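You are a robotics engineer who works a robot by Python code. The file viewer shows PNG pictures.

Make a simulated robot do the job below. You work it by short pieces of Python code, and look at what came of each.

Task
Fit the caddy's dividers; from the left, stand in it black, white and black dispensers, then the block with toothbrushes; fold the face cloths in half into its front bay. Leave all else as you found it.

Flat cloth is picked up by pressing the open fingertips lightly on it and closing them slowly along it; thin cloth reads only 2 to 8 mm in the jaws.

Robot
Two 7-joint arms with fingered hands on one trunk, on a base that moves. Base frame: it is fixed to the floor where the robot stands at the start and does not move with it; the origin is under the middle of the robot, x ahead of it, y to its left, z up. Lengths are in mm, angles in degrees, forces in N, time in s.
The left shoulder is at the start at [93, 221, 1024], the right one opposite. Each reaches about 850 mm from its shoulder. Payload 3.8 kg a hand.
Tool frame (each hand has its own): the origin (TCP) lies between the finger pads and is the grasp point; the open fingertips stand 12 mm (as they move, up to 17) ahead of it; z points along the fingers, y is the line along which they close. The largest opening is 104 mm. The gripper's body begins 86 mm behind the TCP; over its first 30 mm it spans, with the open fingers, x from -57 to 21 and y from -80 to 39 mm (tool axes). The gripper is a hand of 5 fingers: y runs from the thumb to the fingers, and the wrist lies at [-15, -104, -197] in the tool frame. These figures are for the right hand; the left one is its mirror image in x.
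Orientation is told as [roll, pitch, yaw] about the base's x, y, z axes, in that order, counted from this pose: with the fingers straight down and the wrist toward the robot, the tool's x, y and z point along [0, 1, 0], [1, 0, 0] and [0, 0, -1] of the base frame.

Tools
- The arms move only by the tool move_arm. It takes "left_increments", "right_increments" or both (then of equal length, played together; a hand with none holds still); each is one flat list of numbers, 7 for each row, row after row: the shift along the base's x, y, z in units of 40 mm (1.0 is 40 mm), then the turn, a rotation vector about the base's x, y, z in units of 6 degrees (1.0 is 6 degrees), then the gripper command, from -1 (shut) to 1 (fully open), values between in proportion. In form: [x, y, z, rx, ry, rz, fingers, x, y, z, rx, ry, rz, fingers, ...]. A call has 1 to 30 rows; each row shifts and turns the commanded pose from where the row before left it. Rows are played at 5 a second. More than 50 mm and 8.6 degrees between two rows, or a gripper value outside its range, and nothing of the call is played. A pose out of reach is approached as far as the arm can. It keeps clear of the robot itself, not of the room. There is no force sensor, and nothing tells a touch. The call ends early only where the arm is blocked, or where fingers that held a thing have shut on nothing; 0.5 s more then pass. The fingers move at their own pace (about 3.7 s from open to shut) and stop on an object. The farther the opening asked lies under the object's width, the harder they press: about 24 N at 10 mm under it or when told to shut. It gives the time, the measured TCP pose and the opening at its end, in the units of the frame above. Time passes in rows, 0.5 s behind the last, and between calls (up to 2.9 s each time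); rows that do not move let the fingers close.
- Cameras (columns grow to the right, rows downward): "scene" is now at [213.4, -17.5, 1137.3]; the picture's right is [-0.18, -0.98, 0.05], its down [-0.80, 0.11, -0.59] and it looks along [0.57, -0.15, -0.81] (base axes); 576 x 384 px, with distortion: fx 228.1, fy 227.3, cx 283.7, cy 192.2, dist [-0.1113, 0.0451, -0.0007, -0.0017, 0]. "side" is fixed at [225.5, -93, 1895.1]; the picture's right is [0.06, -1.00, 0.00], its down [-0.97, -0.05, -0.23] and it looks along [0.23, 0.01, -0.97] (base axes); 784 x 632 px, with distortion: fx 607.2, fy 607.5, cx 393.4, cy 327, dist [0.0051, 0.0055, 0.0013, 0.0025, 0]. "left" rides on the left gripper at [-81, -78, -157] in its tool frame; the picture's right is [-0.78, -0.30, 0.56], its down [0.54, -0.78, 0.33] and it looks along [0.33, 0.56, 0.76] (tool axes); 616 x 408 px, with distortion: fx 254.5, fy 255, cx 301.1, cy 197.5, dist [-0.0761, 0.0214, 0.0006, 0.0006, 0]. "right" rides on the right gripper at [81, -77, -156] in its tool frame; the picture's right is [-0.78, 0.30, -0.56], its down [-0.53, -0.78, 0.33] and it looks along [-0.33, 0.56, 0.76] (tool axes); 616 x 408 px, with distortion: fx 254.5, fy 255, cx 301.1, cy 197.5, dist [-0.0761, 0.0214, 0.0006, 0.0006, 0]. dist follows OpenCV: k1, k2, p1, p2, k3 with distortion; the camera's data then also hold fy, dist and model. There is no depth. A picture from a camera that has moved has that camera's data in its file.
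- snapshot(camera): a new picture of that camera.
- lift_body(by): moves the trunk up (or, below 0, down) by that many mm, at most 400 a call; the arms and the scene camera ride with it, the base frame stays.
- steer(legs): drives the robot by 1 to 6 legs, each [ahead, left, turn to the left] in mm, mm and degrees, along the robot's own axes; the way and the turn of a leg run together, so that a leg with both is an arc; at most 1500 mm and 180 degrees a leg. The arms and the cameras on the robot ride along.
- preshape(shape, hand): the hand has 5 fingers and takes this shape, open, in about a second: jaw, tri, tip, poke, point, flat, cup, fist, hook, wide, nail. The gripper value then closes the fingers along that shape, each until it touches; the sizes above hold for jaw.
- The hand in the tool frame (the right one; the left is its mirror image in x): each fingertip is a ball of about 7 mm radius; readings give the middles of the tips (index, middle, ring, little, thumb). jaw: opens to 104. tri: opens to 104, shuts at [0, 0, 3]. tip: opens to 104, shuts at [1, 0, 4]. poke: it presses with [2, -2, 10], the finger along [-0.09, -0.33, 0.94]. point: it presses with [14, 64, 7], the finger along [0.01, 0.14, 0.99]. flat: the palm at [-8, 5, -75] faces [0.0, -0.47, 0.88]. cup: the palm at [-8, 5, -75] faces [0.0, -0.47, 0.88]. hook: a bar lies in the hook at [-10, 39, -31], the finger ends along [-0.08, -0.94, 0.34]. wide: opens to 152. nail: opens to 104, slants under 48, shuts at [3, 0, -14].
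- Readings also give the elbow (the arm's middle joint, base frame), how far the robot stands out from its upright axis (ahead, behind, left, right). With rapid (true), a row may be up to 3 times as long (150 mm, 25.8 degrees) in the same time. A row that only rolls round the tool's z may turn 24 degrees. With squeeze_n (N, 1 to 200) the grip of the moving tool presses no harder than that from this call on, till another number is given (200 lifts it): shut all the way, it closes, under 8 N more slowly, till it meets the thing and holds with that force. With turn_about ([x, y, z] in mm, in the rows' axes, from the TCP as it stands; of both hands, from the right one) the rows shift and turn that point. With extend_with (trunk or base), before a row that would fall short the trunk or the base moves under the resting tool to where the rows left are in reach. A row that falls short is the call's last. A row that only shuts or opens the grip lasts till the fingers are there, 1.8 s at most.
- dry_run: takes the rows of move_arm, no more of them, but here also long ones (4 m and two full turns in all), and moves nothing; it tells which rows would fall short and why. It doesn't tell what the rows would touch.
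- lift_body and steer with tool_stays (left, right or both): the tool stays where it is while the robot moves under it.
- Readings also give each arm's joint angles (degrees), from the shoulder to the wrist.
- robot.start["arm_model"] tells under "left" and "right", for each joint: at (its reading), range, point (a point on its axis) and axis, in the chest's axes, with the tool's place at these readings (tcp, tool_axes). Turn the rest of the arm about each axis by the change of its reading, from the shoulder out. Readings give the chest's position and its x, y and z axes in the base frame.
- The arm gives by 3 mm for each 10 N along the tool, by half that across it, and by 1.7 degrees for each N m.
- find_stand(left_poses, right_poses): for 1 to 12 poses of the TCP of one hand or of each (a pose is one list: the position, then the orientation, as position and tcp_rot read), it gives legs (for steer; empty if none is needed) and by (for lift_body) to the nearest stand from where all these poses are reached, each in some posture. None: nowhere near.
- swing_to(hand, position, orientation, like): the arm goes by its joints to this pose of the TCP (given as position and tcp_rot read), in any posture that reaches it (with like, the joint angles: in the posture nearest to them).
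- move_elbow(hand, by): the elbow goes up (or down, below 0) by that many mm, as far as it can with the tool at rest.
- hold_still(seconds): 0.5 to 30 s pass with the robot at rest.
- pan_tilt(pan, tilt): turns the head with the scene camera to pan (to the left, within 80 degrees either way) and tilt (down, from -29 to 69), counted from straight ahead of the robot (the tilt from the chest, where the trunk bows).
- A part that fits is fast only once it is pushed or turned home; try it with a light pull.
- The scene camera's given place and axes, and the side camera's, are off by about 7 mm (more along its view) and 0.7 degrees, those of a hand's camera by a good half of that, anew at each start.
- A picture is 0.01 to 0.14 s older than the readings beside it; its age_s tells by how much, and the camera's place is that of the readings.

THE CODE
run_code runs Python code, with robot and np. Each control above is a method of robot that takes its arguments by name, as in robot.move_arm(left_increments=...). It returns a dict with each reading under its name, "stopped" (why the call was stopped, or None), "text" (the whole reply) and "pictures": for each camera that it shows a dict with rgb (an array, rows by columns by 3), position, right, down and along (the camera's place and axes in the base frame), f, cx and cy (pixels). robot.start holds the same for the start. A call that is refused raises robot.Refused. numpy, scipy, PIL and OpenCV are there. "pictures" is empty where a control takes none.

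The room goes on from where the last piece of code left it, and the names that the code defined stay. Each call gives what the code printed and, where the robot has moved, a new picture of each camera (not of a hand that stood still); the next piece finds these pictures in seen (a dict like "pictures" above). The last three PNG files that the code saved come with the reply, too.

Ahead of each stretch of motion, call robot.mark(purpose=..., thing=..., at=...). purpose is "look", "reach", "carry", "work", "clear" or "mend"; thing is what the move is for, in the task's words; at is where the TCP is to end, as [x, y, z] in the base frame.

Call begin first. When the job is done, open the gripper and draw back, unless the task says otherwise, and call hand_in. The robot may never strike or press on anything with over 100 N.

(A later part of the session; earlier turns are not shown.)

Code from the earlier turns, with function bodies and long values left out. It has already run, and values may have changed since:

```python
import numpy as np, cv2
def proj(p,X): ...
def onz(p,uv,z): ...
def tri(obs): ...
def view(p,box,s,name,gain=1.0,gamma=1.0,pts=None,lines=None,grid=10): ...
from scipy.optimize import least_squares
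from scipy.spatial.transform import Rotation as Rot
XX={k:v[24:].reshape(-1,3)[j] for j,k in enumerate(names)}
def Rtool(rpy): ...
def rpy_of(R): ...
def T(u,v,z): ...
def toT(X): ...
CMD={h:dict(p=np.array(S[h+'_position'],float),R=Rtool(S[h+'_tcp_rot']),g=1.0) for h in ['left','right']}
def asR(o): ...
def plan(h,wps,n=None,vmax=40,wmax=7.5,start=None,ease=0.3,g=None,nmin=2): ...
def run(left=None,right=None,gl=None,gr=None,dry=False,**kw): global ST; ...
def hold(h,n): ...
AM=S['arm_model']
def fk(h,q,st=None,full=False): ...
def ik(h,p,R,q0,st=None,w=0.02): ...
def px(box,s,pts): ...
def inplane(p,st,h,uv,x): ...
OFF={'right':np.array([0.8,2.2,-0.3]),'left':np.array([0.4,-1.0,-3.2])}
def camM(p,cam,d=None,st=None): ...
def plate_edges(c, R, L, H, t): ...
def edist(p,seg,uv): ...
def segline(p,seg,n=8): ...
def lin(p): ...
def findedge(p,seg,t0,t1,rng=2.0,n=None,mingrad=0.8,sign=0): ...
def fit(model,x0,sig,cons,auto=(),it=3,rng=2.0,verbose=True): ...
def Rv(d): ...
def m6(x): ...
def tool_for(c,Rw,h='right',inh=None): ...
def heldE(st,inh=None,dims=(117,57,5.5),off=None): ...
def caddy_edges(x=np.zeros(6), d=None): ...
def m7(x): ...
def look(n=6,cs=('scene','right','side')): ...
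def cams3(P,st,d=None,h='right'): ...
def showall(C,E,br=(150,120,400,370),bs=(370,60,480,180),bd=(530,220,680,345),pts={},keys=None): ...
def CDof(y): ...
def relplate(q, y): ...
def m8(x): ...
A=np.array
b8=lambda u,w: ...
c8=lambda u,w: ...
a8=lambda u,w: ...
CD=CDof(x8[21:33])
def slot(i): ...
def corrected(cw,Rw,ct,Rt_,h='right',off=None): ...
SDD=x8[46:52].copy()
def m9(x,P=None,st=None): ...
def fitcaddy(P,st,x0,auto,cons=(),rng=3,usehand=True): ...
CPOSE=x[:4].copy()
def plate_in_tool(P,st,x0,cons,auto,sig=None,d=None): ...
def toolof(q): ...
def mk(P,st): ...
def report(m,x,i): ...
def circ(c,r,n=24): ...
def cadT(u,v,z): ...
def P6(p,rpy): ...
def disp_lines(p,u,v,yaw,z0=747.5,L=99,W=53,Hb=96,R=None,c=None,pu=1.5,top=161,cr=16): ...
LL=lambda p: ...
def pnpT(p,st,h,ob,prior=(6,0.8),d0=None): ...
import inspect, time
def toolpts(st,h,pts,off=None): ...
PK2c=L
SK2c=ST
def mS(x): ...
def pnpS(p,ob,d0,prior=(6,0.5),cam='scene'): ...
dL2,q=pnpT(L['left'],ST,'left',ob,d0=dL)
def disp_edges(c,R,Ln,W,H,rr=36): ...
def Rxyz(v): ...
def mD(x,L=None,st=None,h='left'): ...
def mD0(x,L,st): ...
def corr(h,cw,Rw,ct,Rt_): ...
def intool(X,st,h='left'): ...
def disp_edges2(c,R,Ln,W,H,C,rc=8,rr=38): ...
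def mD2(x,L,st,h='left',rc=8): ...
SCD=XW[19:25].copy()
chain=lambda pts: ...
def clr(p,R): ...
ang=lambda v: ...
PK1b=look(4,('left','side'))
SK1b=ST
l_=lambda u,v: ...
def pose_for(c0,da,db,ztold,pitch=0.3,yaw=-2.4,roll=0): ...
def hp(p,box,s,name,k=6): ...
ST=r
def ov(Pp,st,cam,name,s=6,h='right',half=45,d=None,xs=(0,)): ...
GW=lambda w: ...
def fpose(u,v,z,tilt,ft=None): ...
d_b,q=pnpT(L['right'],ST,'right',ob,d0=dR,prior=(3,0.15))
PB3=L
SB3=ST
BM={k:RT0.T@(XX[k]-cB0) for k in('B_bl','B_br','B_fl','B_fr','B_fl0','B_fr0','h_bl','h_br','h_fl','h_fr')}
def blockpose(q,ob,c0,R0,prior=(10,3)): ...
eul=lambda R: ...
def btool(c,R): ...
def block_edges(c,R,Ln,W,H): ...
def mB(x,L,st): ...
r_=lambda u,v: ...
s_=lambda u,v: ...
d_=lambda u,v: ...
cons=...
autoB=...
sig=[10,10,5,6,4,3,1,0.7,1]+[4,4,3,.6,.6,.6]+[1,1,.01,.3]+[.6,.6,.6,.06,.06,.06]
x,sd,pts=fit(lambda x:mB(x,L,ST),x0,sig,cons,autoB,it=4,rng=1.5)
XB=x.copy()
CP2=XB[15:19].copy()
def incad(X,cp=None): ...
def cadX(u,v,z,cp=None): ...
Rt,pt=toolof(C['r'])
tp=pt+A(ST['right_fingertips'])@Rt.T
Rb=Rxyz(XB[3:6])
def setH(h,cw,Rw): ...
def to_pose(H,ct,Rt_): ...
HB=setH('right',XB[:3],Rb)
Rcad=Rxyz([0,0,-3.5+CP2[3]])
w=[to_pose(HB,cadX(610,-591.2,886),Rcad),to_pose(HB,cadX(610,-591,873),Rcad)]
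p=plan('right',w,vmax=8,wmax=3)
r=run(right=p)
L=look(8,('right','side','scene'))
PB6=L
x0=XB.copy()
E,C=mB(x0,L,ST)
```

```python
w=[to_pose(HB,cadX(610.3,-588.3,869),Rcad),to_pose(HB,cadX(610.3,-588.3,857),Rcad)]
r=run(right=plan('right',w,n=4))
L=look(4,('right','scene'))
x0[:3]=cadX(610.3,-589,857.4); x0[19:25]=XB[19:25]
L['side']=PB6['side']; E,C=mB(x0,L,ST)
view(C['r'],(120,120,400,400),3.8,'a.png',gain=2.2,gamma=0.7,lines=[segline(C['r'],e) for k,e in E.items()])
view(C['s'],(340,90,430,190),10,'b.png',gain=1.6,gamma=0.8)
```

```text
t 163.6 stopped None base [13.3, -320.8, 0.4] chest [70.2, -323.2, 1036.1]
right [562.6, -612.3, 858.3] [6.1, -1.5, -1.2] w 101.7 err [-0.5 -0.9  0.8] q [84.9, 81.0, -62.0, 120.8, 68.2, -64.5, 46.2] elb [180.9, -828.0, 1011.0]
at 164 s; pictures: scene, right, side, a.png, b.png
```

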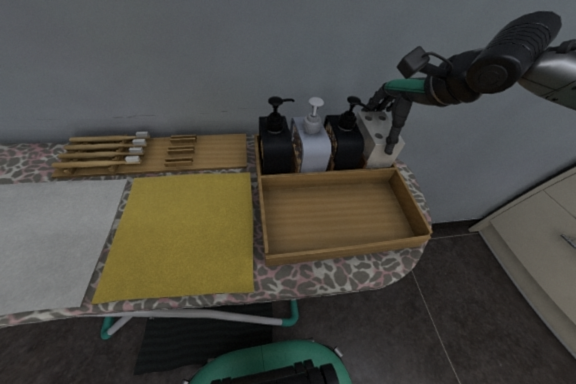

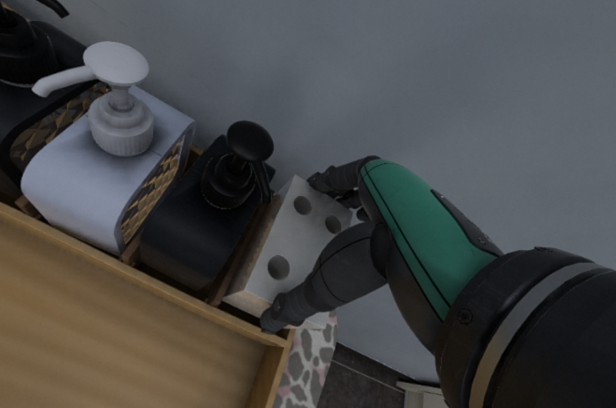

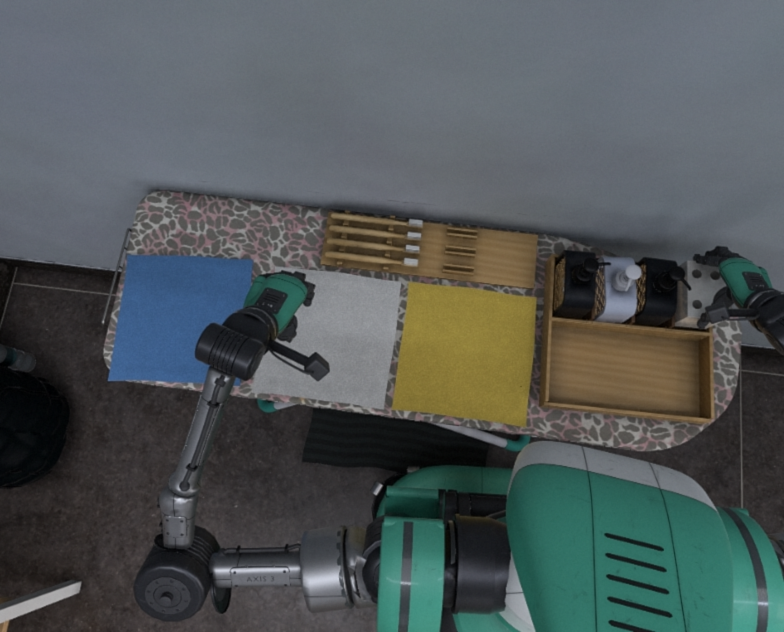

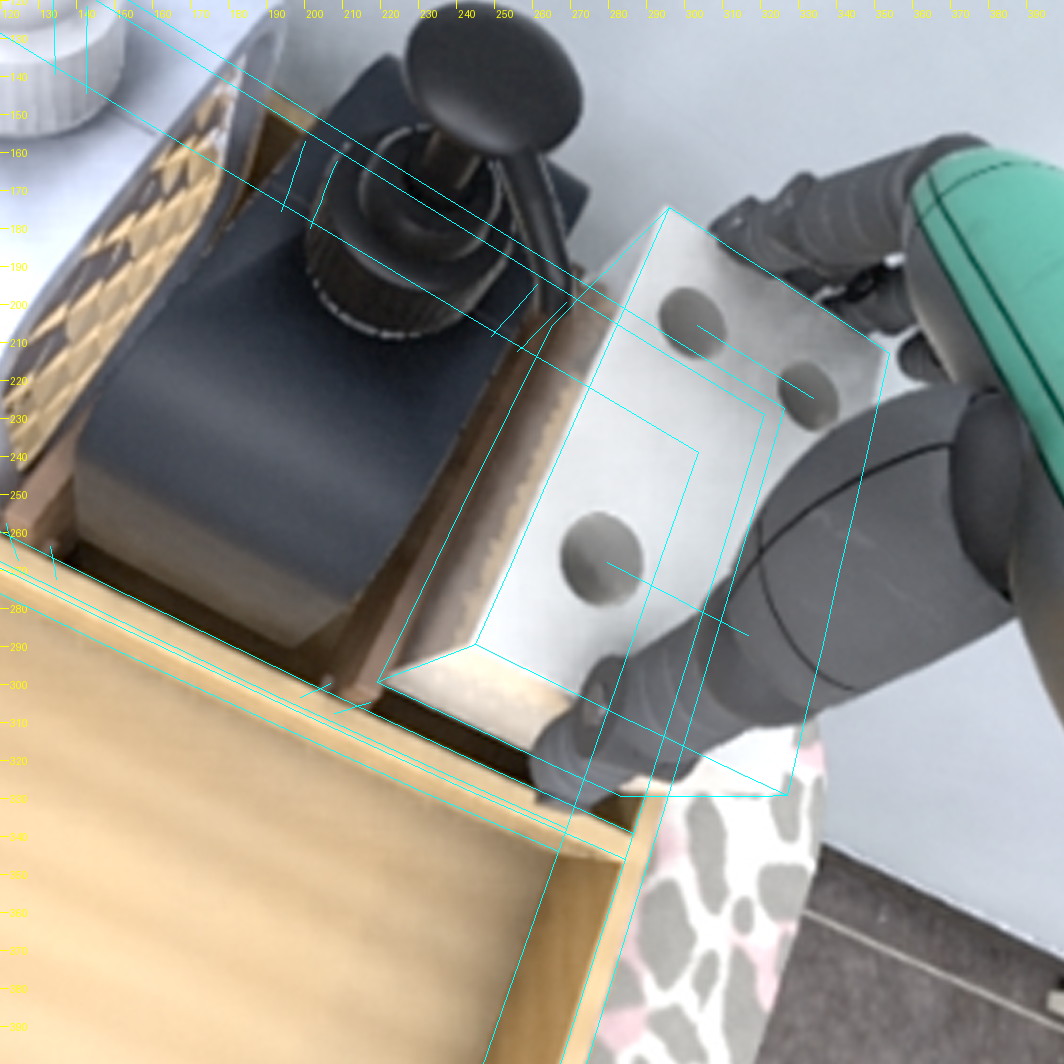

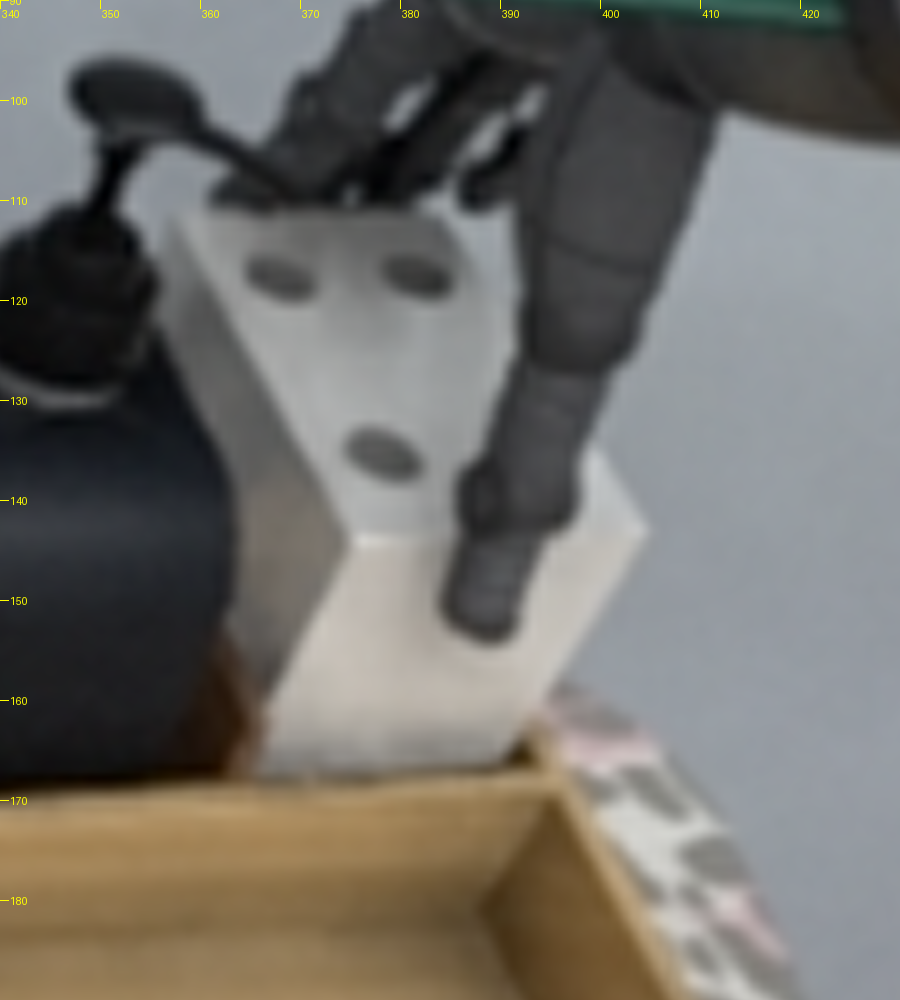

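```python
w=[to_pose(HB,cadX(610.3,-588.8,821.2),Rcad)]
r=run(right=plan('right',w,vmax=10)); print(r['right_fingertips'])
L=look(4,('right','scene','side'))
view(L['right'],(120,120,400,400),3.8,'a.png',gain=2.2,gamma=0.7)
view(L['scene'],(340,90,430,190),10,'b.png',gain=1.6,gamma=0.8)
```

```text
t 165.3 stopped None base [13.2, -320.8, 0.4] chest [69.7, -323.0, 1036.3]
right [562.6, -612.8, 824.3] [6.1, -1.2, -1.1] w 101.7 err [-0.5 -0.9  2.6] q [81.2, 81.1, -64.0, 120.6, 64.5, -60.2, 47.4] elb [179.0, -827.9, 1004.8]
[[6.3, 63.0, 0.7], [-11.1, 58.9, 4.3], [-27.9, 58.3, 0.6], [-43.4, 52.1, -15.9], [0.4, -57.6, 1.8]]
at 165 s; pictures: scene, right, side, a.png, b.png
```

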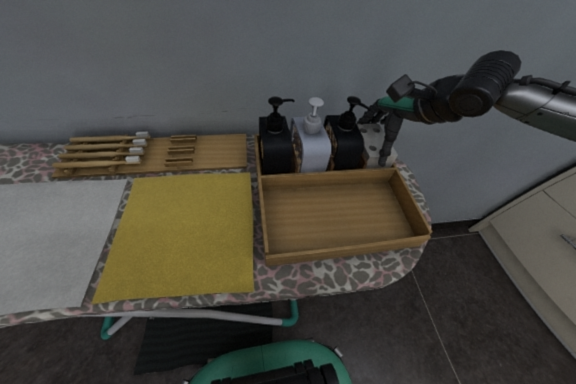

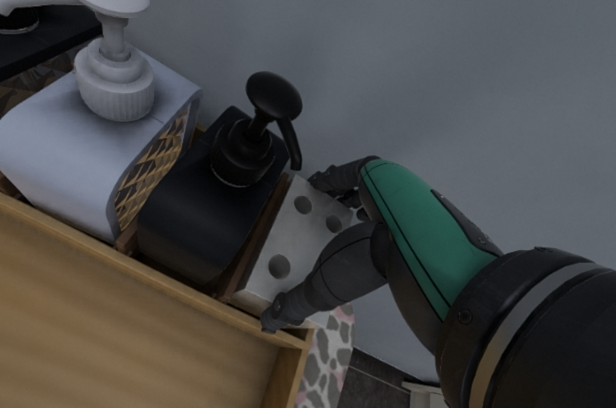

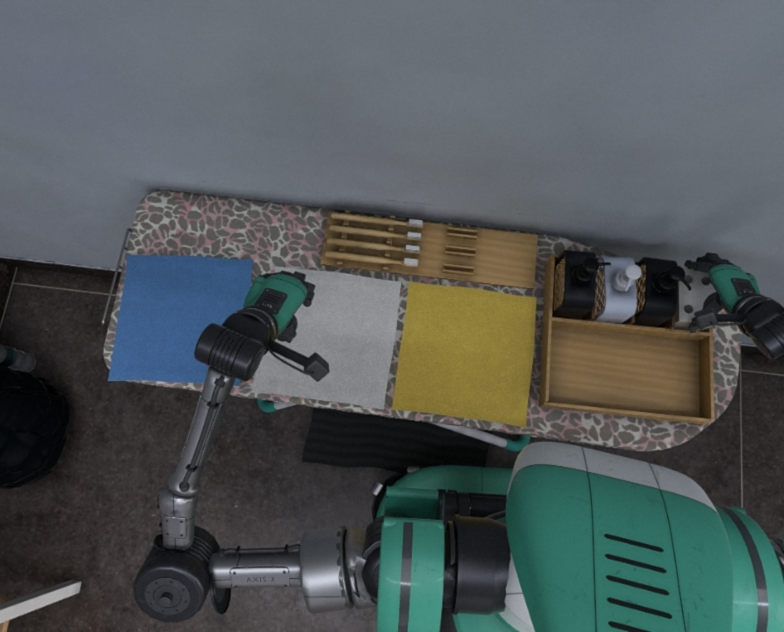

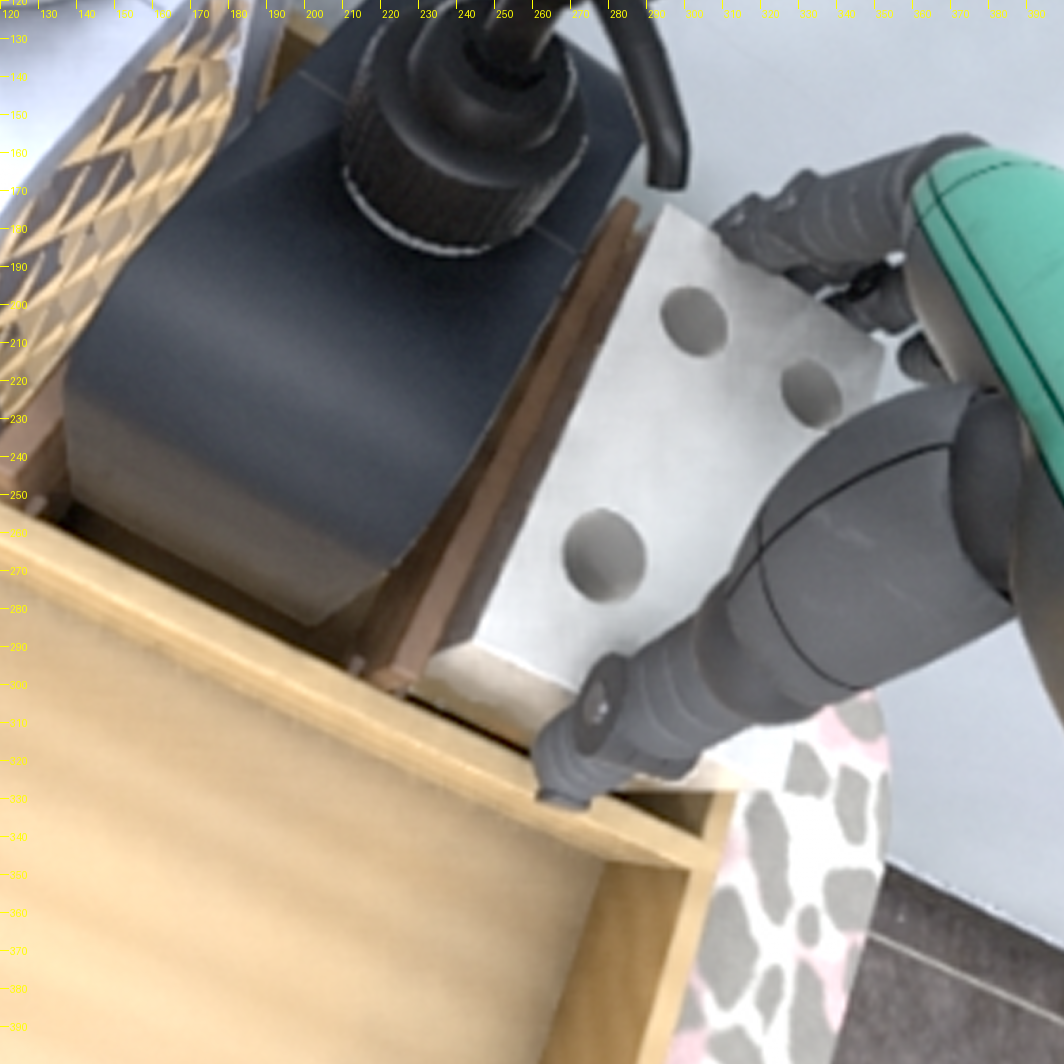

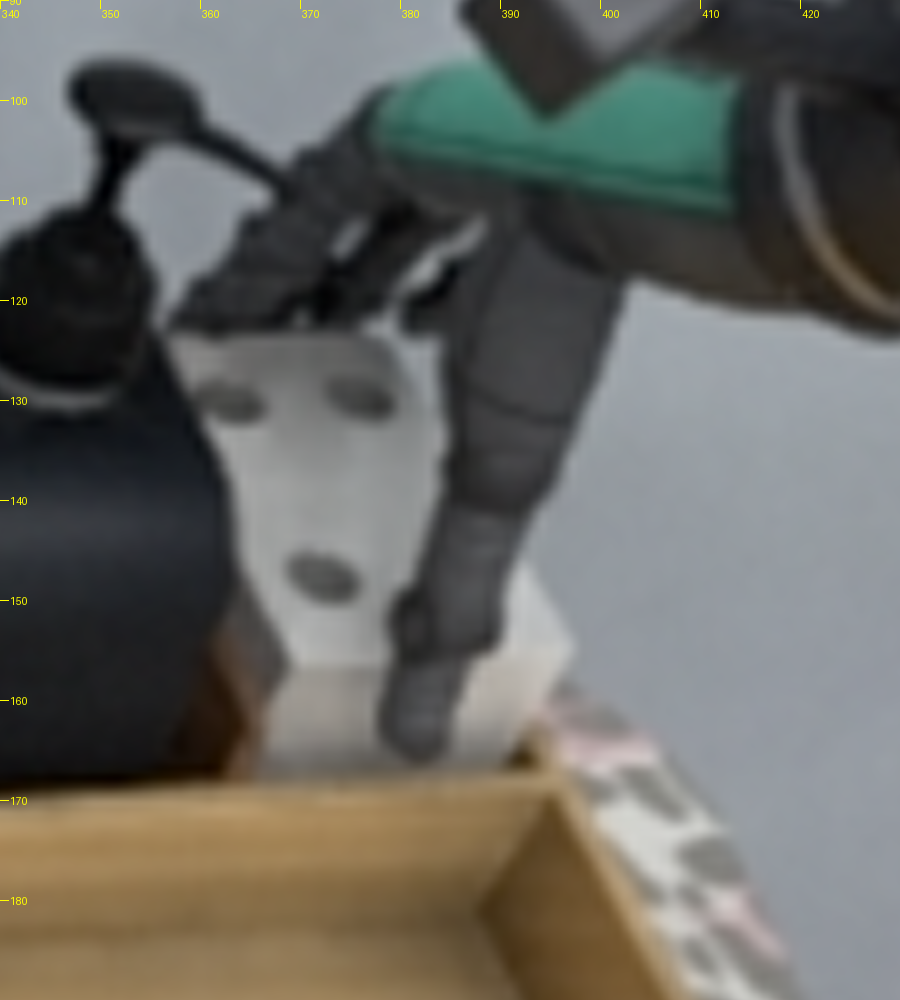

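```python
PB7=L; SB7=ST
view(PK1b['left'],(390,90,616,310),4.6,'a.png',gain=1.7,gamma=0.8)
view(PB3['right'],(0,0,200,200),5,'b.png',gain=1.7,gamma=0.8)
view(PK2c['left'],(290,110,430,240),8,'c.png',gain=1.7,gamma=0.8)
def Rins(psi): 
    z=A([np.cos(np.radians(psi)),np.sin(np.radians(psi)),0]); x=A([0,0,-1.]); return np.stack([x,np.cross(z,x),z],1)
def st_at(dx,dy,dz=0):
    s=dict(ST); s['chest position']=list(A(ST['chest position'])+[dx,dy,dz]); return s
qa=A([82,5,-70,70,20,-80,70.]); qb=A(ST['right_joint angles'])
for dy in (0,50,100):
    s=st_at(0,dy); print('dy',dy)
    for u in (623,705):
        q,e=ik('right',T(u,0,771)-OFF['right'],Rtool((0,-25,-3.5)),qa,s); print(' pick',u,np.round(q).tolist(),round(e,1),np.round(fk('right',q,s,True)[2][3]))
    for psi in (45,60):
        for c in ((598,-612,866),(541,-642,866),(598,-612,945)):
            best=min((ik('right',A(c,float),Rins(psi),A(q0_,float),s) for q0_ in (qb,[80,80,-60,80,100,-80,40],[90,90,-60,80,140,-90,0],[60,70,0,80,140,-90,0])),key=lambda t:t[1])
            print(' ins',psi,c,np.round(best[0]).tolist(),round(best[1],1),np.round(fk('right',best[0],s,True)[2][3]))
```

```text
dy 0
 pick 623 [87.0, -20.0, -90.0, 60.0, 8.0, -74.0, 92.0] 39.4 [ 357. -416.  936.]
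 pick 705 [90.0, -20.0, -90.0, 48.0, 10.0, -59.0, 90.0] 54.9 [ 361. -416.  949.]
 ins 45 (598, -612, 866) [40.0, 34.0, 11.0, 75.0, 120.0, -99.0, -164.0] 0.0 [ 229. -714.  818.]
 ins 45 (541, -642, 866) [31.0, 32.0, 24.0, 84.0, 119.0, -106.0, -160.0] 0.0 [ 193. -708.  797.]
 ins 45 (598, -612, 945) [46.0, 36.0, 13.0, 80.0, 120.0, -99.0, -153.0] 0.0 [ 247. -719.  834.]
 ins 60 (598, -612, 866) [87.0, 58.0, -84.0, 53.0, -5.0, 102.0, -15.0] 0.1 [ 277. -777.  967.]
 ins 60 (541, -642, 866) [79.0, 71.0, -78.0, 67.0, -6.0, 101.0, -16.0] 0.0 [ 221. -810.  973.]
 ins 60 (598, -612, 945) [65.0, 50.0, -24.0, 60.0, 145.0, -106.0, -168.0] 0.0 [ 272. -761.  914.]
dy 50
 pick 623 [88.0, -20.0, -90.0, 60.0, 9.0, -81.0, 91.0] 8.6 [ 358. -366.  938.]
 pick 705 [91.0, -20.0, -90.0, 47.0, 12.0, -65.0, 88.0] 24.3 [ 362. -366.  952.]
 ins 45 (598, -612, 866) [45.0, 39.0, 11.0, 64.0, 121.0, -106.0, -168.0] 0.0 [ 240. -680.  840.]
 ins 45 (541, -642, 866) [35.0, 37.0, 25.0, 73.0, 120.0, -112.0, -163.0] 0.0 [ 204. -679.  818.]
 ins 45 (598, -612, 945) [50.0, 39.0, 13.0, 70.0, 122.0, -105.0, -156.0] 0.0 [ 254. -684.  855.]
 ins 60 (598, -612, 866) [92.0, 55.0, -93.0, 39.0, -0.0, 112.0, -18.0] 2.0 [ 293. -716.  972.]
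 ins 60 (541, -642, 866) [82.0, 68.0, -80.0, 53.0, -6.0, 112.0, -17.0] 0.1 [ 237. -752.  971.]
 ins 60 (598, -612, 945) [95.0, 60.0, -82.0, 46.0, -5.0, 110.0, -6.0] 0.1 [ 279. -731.  994.]
dy 100
 pick 623 [82.0, -12.0, -83.0, 71.0, 1.0, -87.0, 85.0] 0.0 [ 362. -354.  908.]
 pick 705 [86.0, -18.0, -80.0, 49.0, 4.0, -71.0, 81.0] 0.0 [ 361. -325.  933.]
 ins 45 (598, -612, 866) [83.0, 67.0, -81.0, 49.0, -1.0, 99.0, -16.0] 0.1 [ 241. -700.  971.]
 ins 45 (541, -642, 866) [75.0, 77.0, -76.0, 59.0, -1.0, 101.0, -19.0] 0.1 [ 191. -722.  982.]
 ins 45 (598, -612, 945) [57.0, 57.0, -12.0, 57.0, 143.0, -103.0, -169.0] 0.0 [ 238. -685.  918.]
 ins 60 (598, -612, 866) [92.0, 59.0, -94.0, 37.0, -0.0, 112.0, -19.0] 20.8 [ 280. -677.  977.]
 ins 60 (541, -642, 866) [93.0, 70.0, -97.0, 49.0, -0.0, 112.0, -21.0] 19.3 [ 231. -709.  990.]
 ins 60 (598, -612, 945) [100.0, 62.0, -92.0, 42.0, -0.0, 112.0, -9.0] 16.5 [ 271. -687. 1005.]
at 165 s; pictures: a.png, b.png, c.png
```

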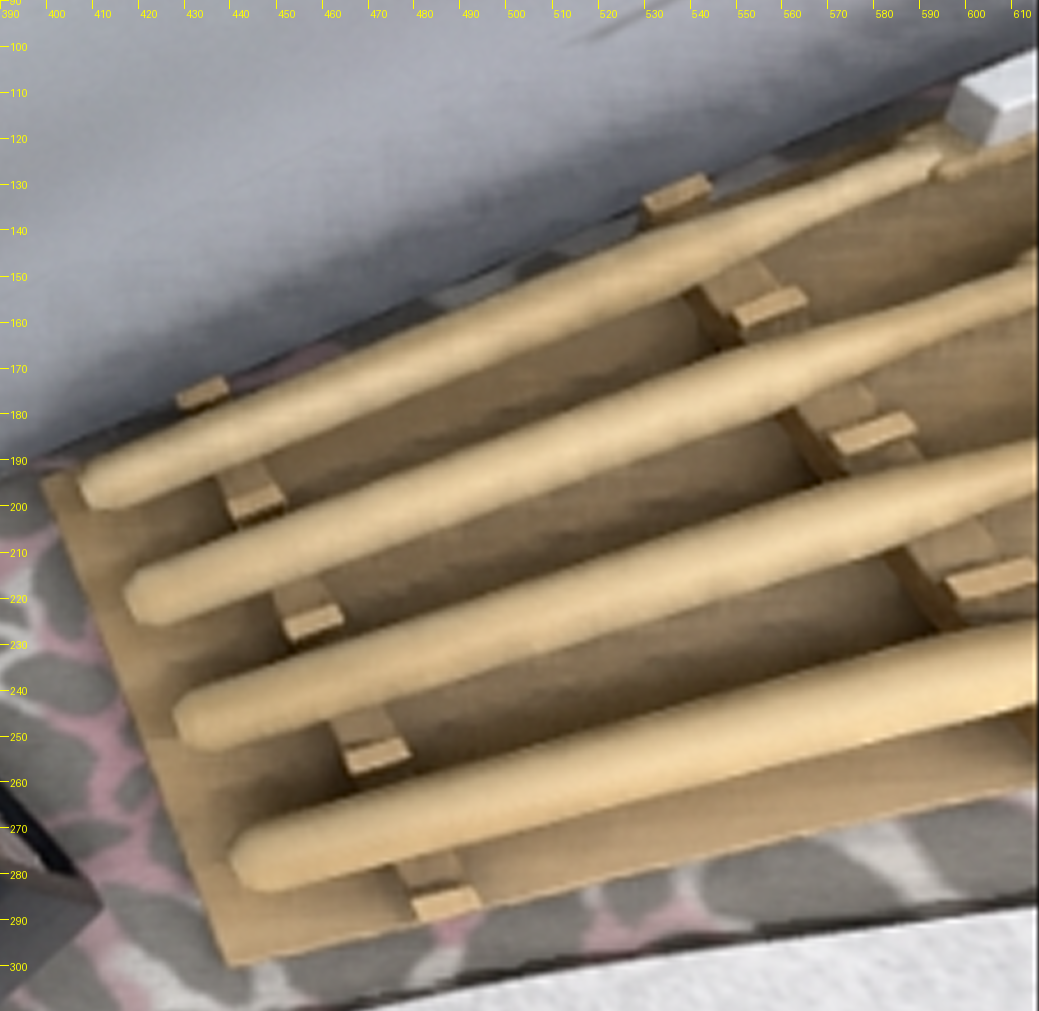

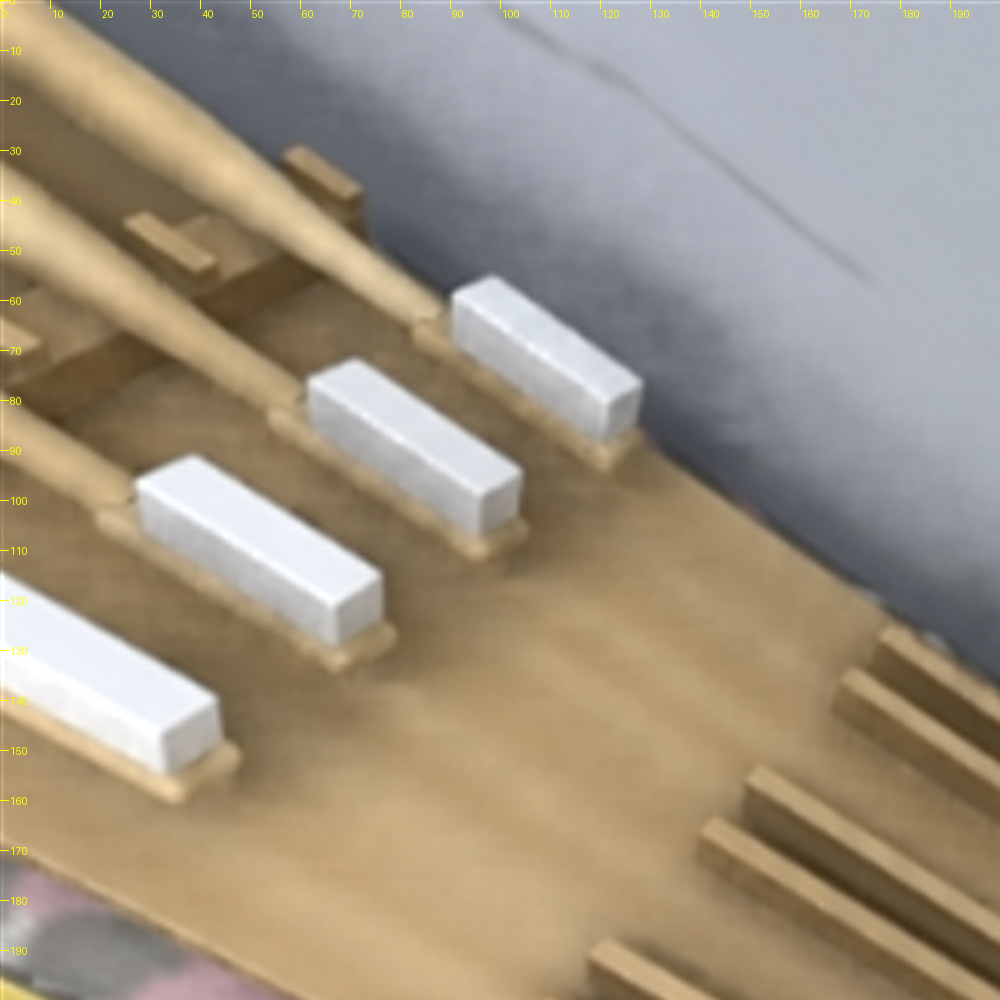

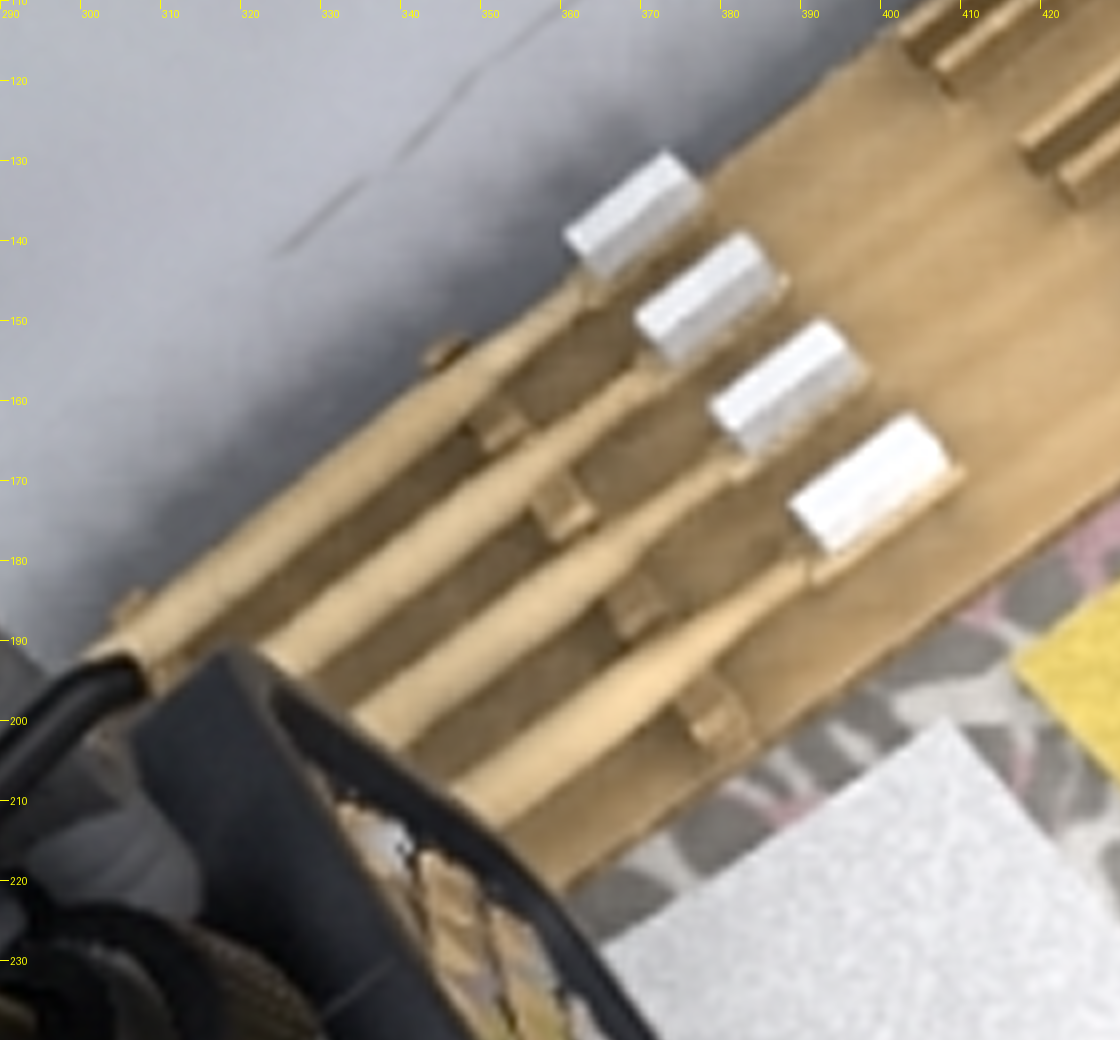

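```python
XX['wA']=T(733.3,-3.7,807.3); XX['wD']=T(732.4,-100,809.5)
view(PK1b['left'],(300,40,616,408),3,'a.png',gain=1.7,gamma=0.8)
view(PB7['side'],(315,205,430,285),10,'b.png',gain=1.5,gamma=0.8)
```

```text
at 165 s; pictures: a.png, b.png
```

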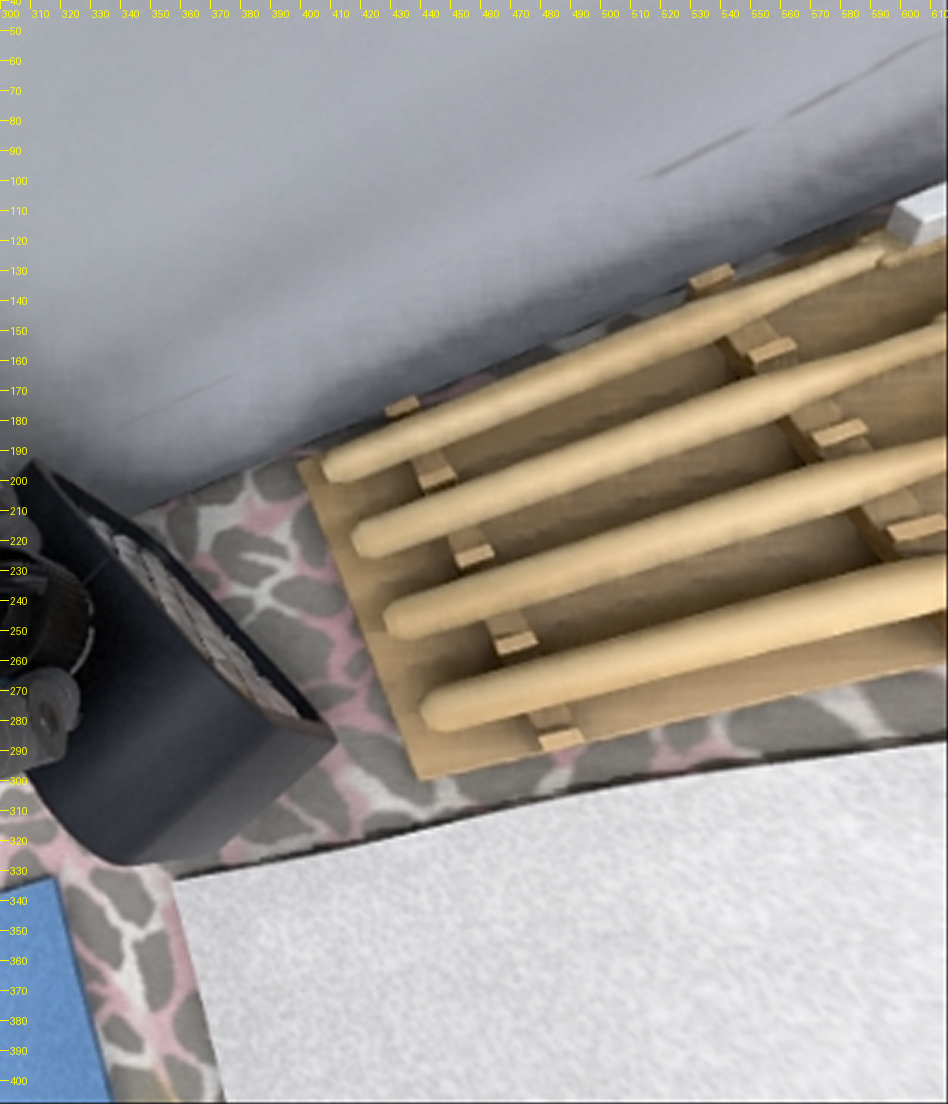

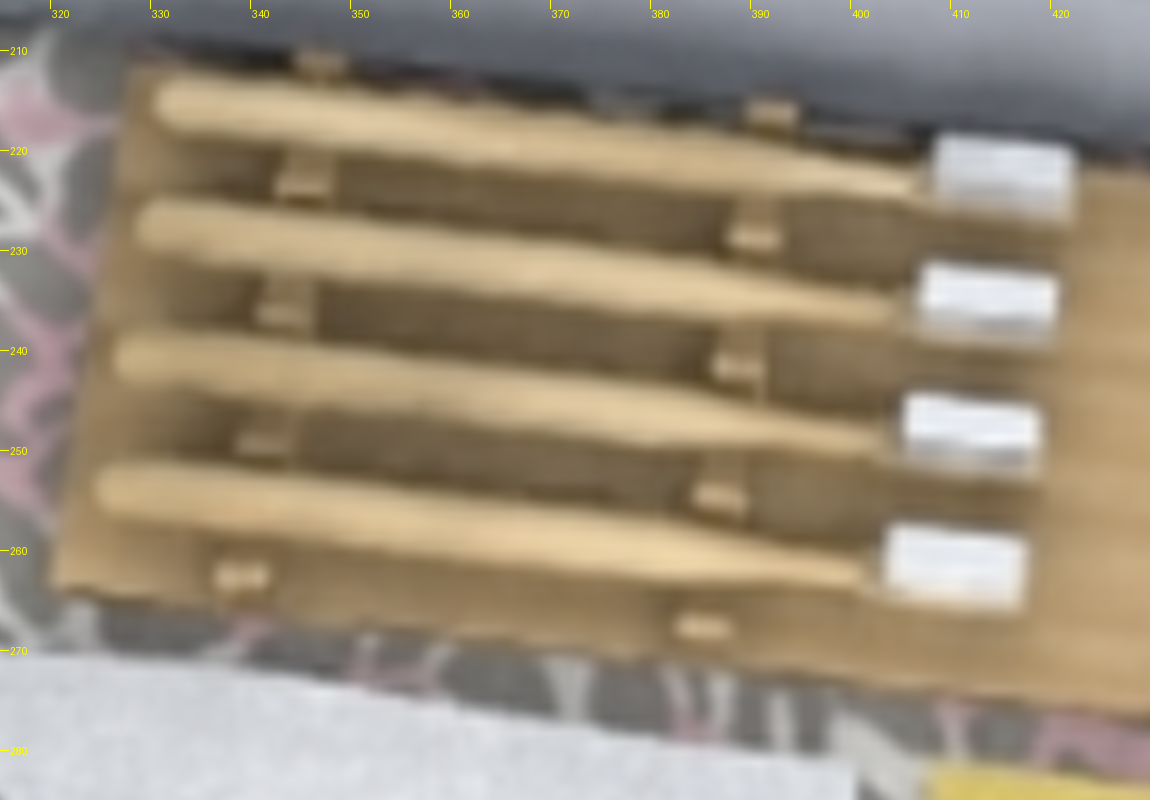

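```python
oL=px((390,90),4.6,{'pr0':(677,191),'pr1':(770,306),'pr2':(873,433),'pr3':(992,579),'pl0':(202,391),'pl1':(258,502),'pl2':(313,620),'pl3':(377,753),'pl4':(446,902),'e1':(82,487),'e2':(127,594),'e3':(176,722),'e4':(232,860),'n1':(938,160),'rfl':(228,966),'t1':(997,111)})
oL.update(px((300,40),3,{'W_bl':(173,882),'wA':(648,179)}))
oR=px((0,0),5,{'pr0':(323,173),'pr1':(170,243),'n1':(440,315),'n2':(300,400),'n3':(128,495),'t1':(451,295),'t2':(307,378),'t3':(133,482),'z1':(609,404),'z2':(481,500),'z3':(335,605),'z4':(163,733),'x1':(625,452),'x2':(502,543),'x3':(367,650),'x4':(210,780),'wD':(873,280)})
oC=px((290,110),8,{'pr0':(447,353),'pr1':(500,436),'pr2':(567,520),'pr3':(638,620),'pr4':(718,731),'n1':(585,288),'n2':(655,375),'n3':(735,462),'n4':(810,562),'wA':(277,254)})
oD=px((315,205),10,{'pr0':(772,111),'pr1':(754,236),'pr2':(738,366),'pr3':(720,495),'pr4':(704,627),'pl0':(321,62),'pl1':(303,185),'pl2':(283,312),'pl3':(262,442),'pl4':(241,576),'e1':(156,103),'e2':(137,224),'e3':(116,357),'e4':(97,487),'n1':(922,187),'n2':(902,311),'n3':(885,442),'n4':(868,574),'rfl':(52,589),'x1':(1078,205),'x2':(1060,333),'x3':(1043,463),'x4':(1027,592)})
views=[('left',PK1b['left'],SK1b,A([6,3,-10,.35,.16,-.77]),oL,(4,.5)),('right',PB3['right'],SB3,d_b,oR,(1,.2)),('left',PK2c['left'],SK2c,dL2,oC,(.5,.1))]
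cd=camM(PB7['side'],'side',SDD)
keys=sorted({k for o in (oL,oR,oC,oD) for k in o if k not in XX and sum(k in o2 for o2 in (oL,oR,oC,oD))>1})
def cams(x): return [camM(p,h,d0+x[6*i:6*i+6],st) for i,(h,p,st,d0,o,s) in enumerate(views)]+[cd]
def f(x):
    P_=dict(zip(keys,x[18:].reshape(-1,3))); r=[]
    for c,o in zip(cams(x),(oL,oR,oC,oD)):
        ks=[k for k in o if k in P_ or k in XX]
        r.append(((proj(c,[P_.get(k,XX.get(k)) for k in ks])-A([o[k] for k in ks]))/0.5).ravel())
    for i,v in enumerate(views): r+= [x[6*i:6*i+3]/v[5][0],x[6*i+3:6*i+6]/v[5][1]]
    return np.concatenate(r)
c0s=cams(np.zeros(18)); X0=[tri([(c,o[k]) for c,o in zip(c0s,(oL,oR,oC,oD)) if k in o])[0] for k in keys]
s=least_squares(f,np.r_[np.zeros(18),np.ravel(X0)],loss='soft_l1'); print(np.round(s.x[:18],2).tolist(),np.std(s.fun))
RK=dict(zip(keys,s.x[18:].reshape(-1,3)))
for k in keys: print(k,np.round(toT(RK[k]),1))
cL,cR=cams(s.x)[:2]
for k in ('z1','z2','z3','z4','t2','t3'): print(k,np.round(toT(onz(cR,oR[k],RK['t1'][2])),1))
```

```text
[-1.07, -1.9, 0.34, 0.25, 0.7, 0.36, 0.49, 1.16, 0.59, 0.01, -0.09, 0.02, 0.38, -0.24, 0.14, -0.06, -0.06, 0.02] 0.6247569887013495
e1 [710.3 105.6 762.1]
e2 [685.9 106.1 753.9]
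e3 [655.1 106.  758.4]
e4 [625.6 105.1 763.8]
n1 [705.5 -47.6 769.5]
n2 [678.2 -48.1 770.5]
n3 [650.4 -48.4 772.2]
n4 [624.6 -48.1 767.2]
pl0 [721.7  74.  760.7]
pl1 [692.   73.7 764.2]
pl2 [664.4  73.9 766.7]
pl3 [636.7  73.7 768.7]
pl4 [609.4  73.8 767.4]
pr0 [719.6 -17.3 764.8]
pr1 [692.  -17.4 765. ]
pr2 [664.2 -16.8 767.2]
pr3 [636.8 -16.6 767.2]
pr4 [615.  -15.7 752. ]
rfl [607.6 114.1 751. ]
t1 [704.2 -51.5 779.2]
x1 [704.9 -80.2 769.3]
x2 [677.5 -79.8 769.4]
x3 [650.9 -79.6 768.8]
x4 [624.1 -79.5 767.3]
z1 [704.  -77.6 779.2]
z2 [676.2 -77.8 779.2]
z3 [649.7 -77.5 779.2]
z4 [622.9 -77.5 779.2]
t2 [677.2 -51.4 779.2]
t3 [649.6 -51.6 779.2]
at 165 s; pictures: none, as the robot has not moved
```

```python
print(AM['right']['range'])
B0=A(ST['robot x, y, heading'])
def st_base(x,y,hd,dz=0):
    s=dict(ST); Rz=Rv([0,0,hd-B0[2]]); c=A(ST['chest position'])
    s['chest position']=list(A([x,y,dz])+Rz@(c-[B0[0],B0[1],0])); s['chest axes']=[list(Rz@A(a)) for a in ST['chest axes']]; return s
def ikm(h,p,R,q0,s):
    lo,hi=np.array(AM[h]['range']).T
    def f(q):
        a,B=fk(h,q,s); m=np.minimum(q-lo,hi-q)
        return np.r_[a-p,3*np.degrees(Rot.from_matrix(B@R.T).as_rotvec()),0.05*np.maximum(0,25-m),0.002*(q-q0)]
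    o=least_squares(f,np.clip(q0,lo+1,hi-1),bounds=(lo,hi)); q=o.x
    return q,np.linalg.norm(o.fun[:6]),np.minimum(q-lo,hi-q).min()
hole={k:cadX(610.3+a,-589.3+b,823) for k,(a,b) in dict(bl=(28.2,16.2),br=(28.2,-16.2),fl=(-28.4,16.2),fr=(-28.4,-16.2)).items()}
t0=time.time()
for (bx,by,hd) in ((15,-320,20),(15,-320,30),(15,-280,15),(15,-280,25),(15,-240,10),(15,-200,0),(15,-240,20)):
    s=st_base(bx,by,hd); o=[]
    for u,tl in ((624,25),(705,30)):
        q,e,m=ikm('right',T(u,7,772),Rtool((0,-tl,-3.5)),A([82,-5,-80,70,5,-80,85.]),s); o.append('pick%d m%.0f e%.0f'%(u,m,e))
    for psi in (35,50):
        for k,z in (('bl',866),('fr',866),('bl',935)):
            q,e,m=ikm('right',hole[k]+[0,0,z-823],Rins(psi),A([45,40,10,70,120,-100,-160.]),s)
            q2,e2,m2=ikm('right',hole[k]+[0,0,z-823],Rins(psi),A([83,67,-81,49,0,99,-16.]),s)
            o.append('%d%s%d A m%.0f e%.0f B m%.0f e%.0f'%(psi,k,z,m,e,m2,e2))
    print((bx,by,hd),' | '.join(o))
print(time.time()-t0)
```

```text
[[-66.0, 170.0], [-23.0, 147.0], [-147.0, 147.0], [2.0, 144.0], [-164.0, 164.0], [-115.0, 115.0], [-172.0, 172.0]]
(15, -320, 20) pick624 m20 e0 | pick705 m17 e0 | 35bl866 A m13 e0 B m38 e0 | 35fr866 A m12 e0 B m29 e0 | 35bl935 A m22 e0 B m32 e0 | 50bl866 A m6 e0 B m24 e0 | 50fr866 A m5 e0 B m21 e0 | 50bl935 A m12 e0 B m25 e0
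(15, -320, 30) pick624 m25 e0 | pick705 m27 e0 | 35bl866 A m12 e0 B m25 e0 | 35fr866 A m10 e0 B m22 e0 | 35bl935 A m20 e0 B m19 e0 | 50bl866 A m5 e0 B m20 e0 | 50fr866 A m1 e0 B m15 e0 | 50bl935 A m8 e0 B m20 e0
(15, -280, 15) pick624 m21 e0 | pick705 m18 e0 | 35bl866 A m11 e0 B m37 e0 | 35fr866 A m10 e0 B m32 e0 | 35bl935 A m19 e0 B m39 e0 | 50bl866 A m3 e0 B m18 e0 | 50fr866 A m2 e0 B m15 e0 | 50bl935 A m9 e0 B m20 e0
(15, -280, 25) pick624 m25 e0 | pick705 m28 e0 | 35bl866 A m10 e0 B m31 e0 | 35fr866 A m9 e0 B m25 e0 | 35bl935 A m17 e0 B m26 e0 | 50bl866 A m1 e0 B m15 e0 | 50fr866 A m0 e1 B m11 e0 | 50bl935 A m5 e0 B m16 e0
(15, -240, 10) pick624 m22 e0 | pick705 m19 e0 | 35bl866 A m8 e0 B m32 e0 | 35fr866 A m7 e0 B m27 e0 | 35bl935 A m16 e0 B m34 e0 | 50bl866 A m0 e2 B m12 e0 | 50fr866 A m0 e4 B m9 e0 | 50bl935 A m4 e0 B m13 e0
(15, -200, 0) pick624 m15 e0 | pick705 m11 e0 | 35bl866 A m3 e0 B m27 e0 | 35fr866 A m4 e0 B m24 e0 | 35bl935 A m11 e0 B m29 e0 | 50bl866 A m0 e18 B m0 e1 | 50fr866 A m0 e16 B m1 e0 | 50bl935 A m0 e4 B m3 e0
(15, -240, 20) pick624 m25 e0 | pick705 m29 e0 | 35bl866 A m7 e0 B m27 e0 | 35fr866 A m6 e0 B m23 e0 | 35bl935 A m15 e0 B m29 e0 | 50bl866 A m0 e5 B m8 e0 | 50fr866 A m0 e11 B m5 e0 | 50bl935 A m1 e0 B m10 e0
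9.831796169281006
at 165 s; pictures: none, as the robot has not moved
```

```python
p0=CMD['right']['p'].copy()
robot.mark(purpose='clear',thing='toothbrush block',at=[550.,-615.,975.])
up=plan('right',[(p0+[0,-1,45],None),(A([550,-615,975.]),(0,-10,-10))],vmax=38)
r=run(right=hold('right',2)+up,gr=[GW(120)]*5+[GW(20)]*(len(up)-3))
L=look(8,('right','scene','side')); PB8=L; SB8=ST
view(L['scene'],(250,80,420,200),6.5,'a.png',gain=1.8,gamma=0.8)
view(L['right'],(150,150,400,400),4,'b.png',gain=1.8,gamma=0.8)
```

```text
t 168.3 stopped None base [13.2, -320.8, 0.4] chest [69.8, -323.2, 1037.2]
right [549.8, -615.4, 975.6] [0.2, -10.1, -10.1] w 51.4 err [-0.2 -0.4  0.6] q [96.3, 77.5, -54.8, 126.3, 63.5, -85.0, 55.0] elb [197.9, -824.2, 1026.9]
at 169 s; pictures: scene, right, side, a.png, b.png
```

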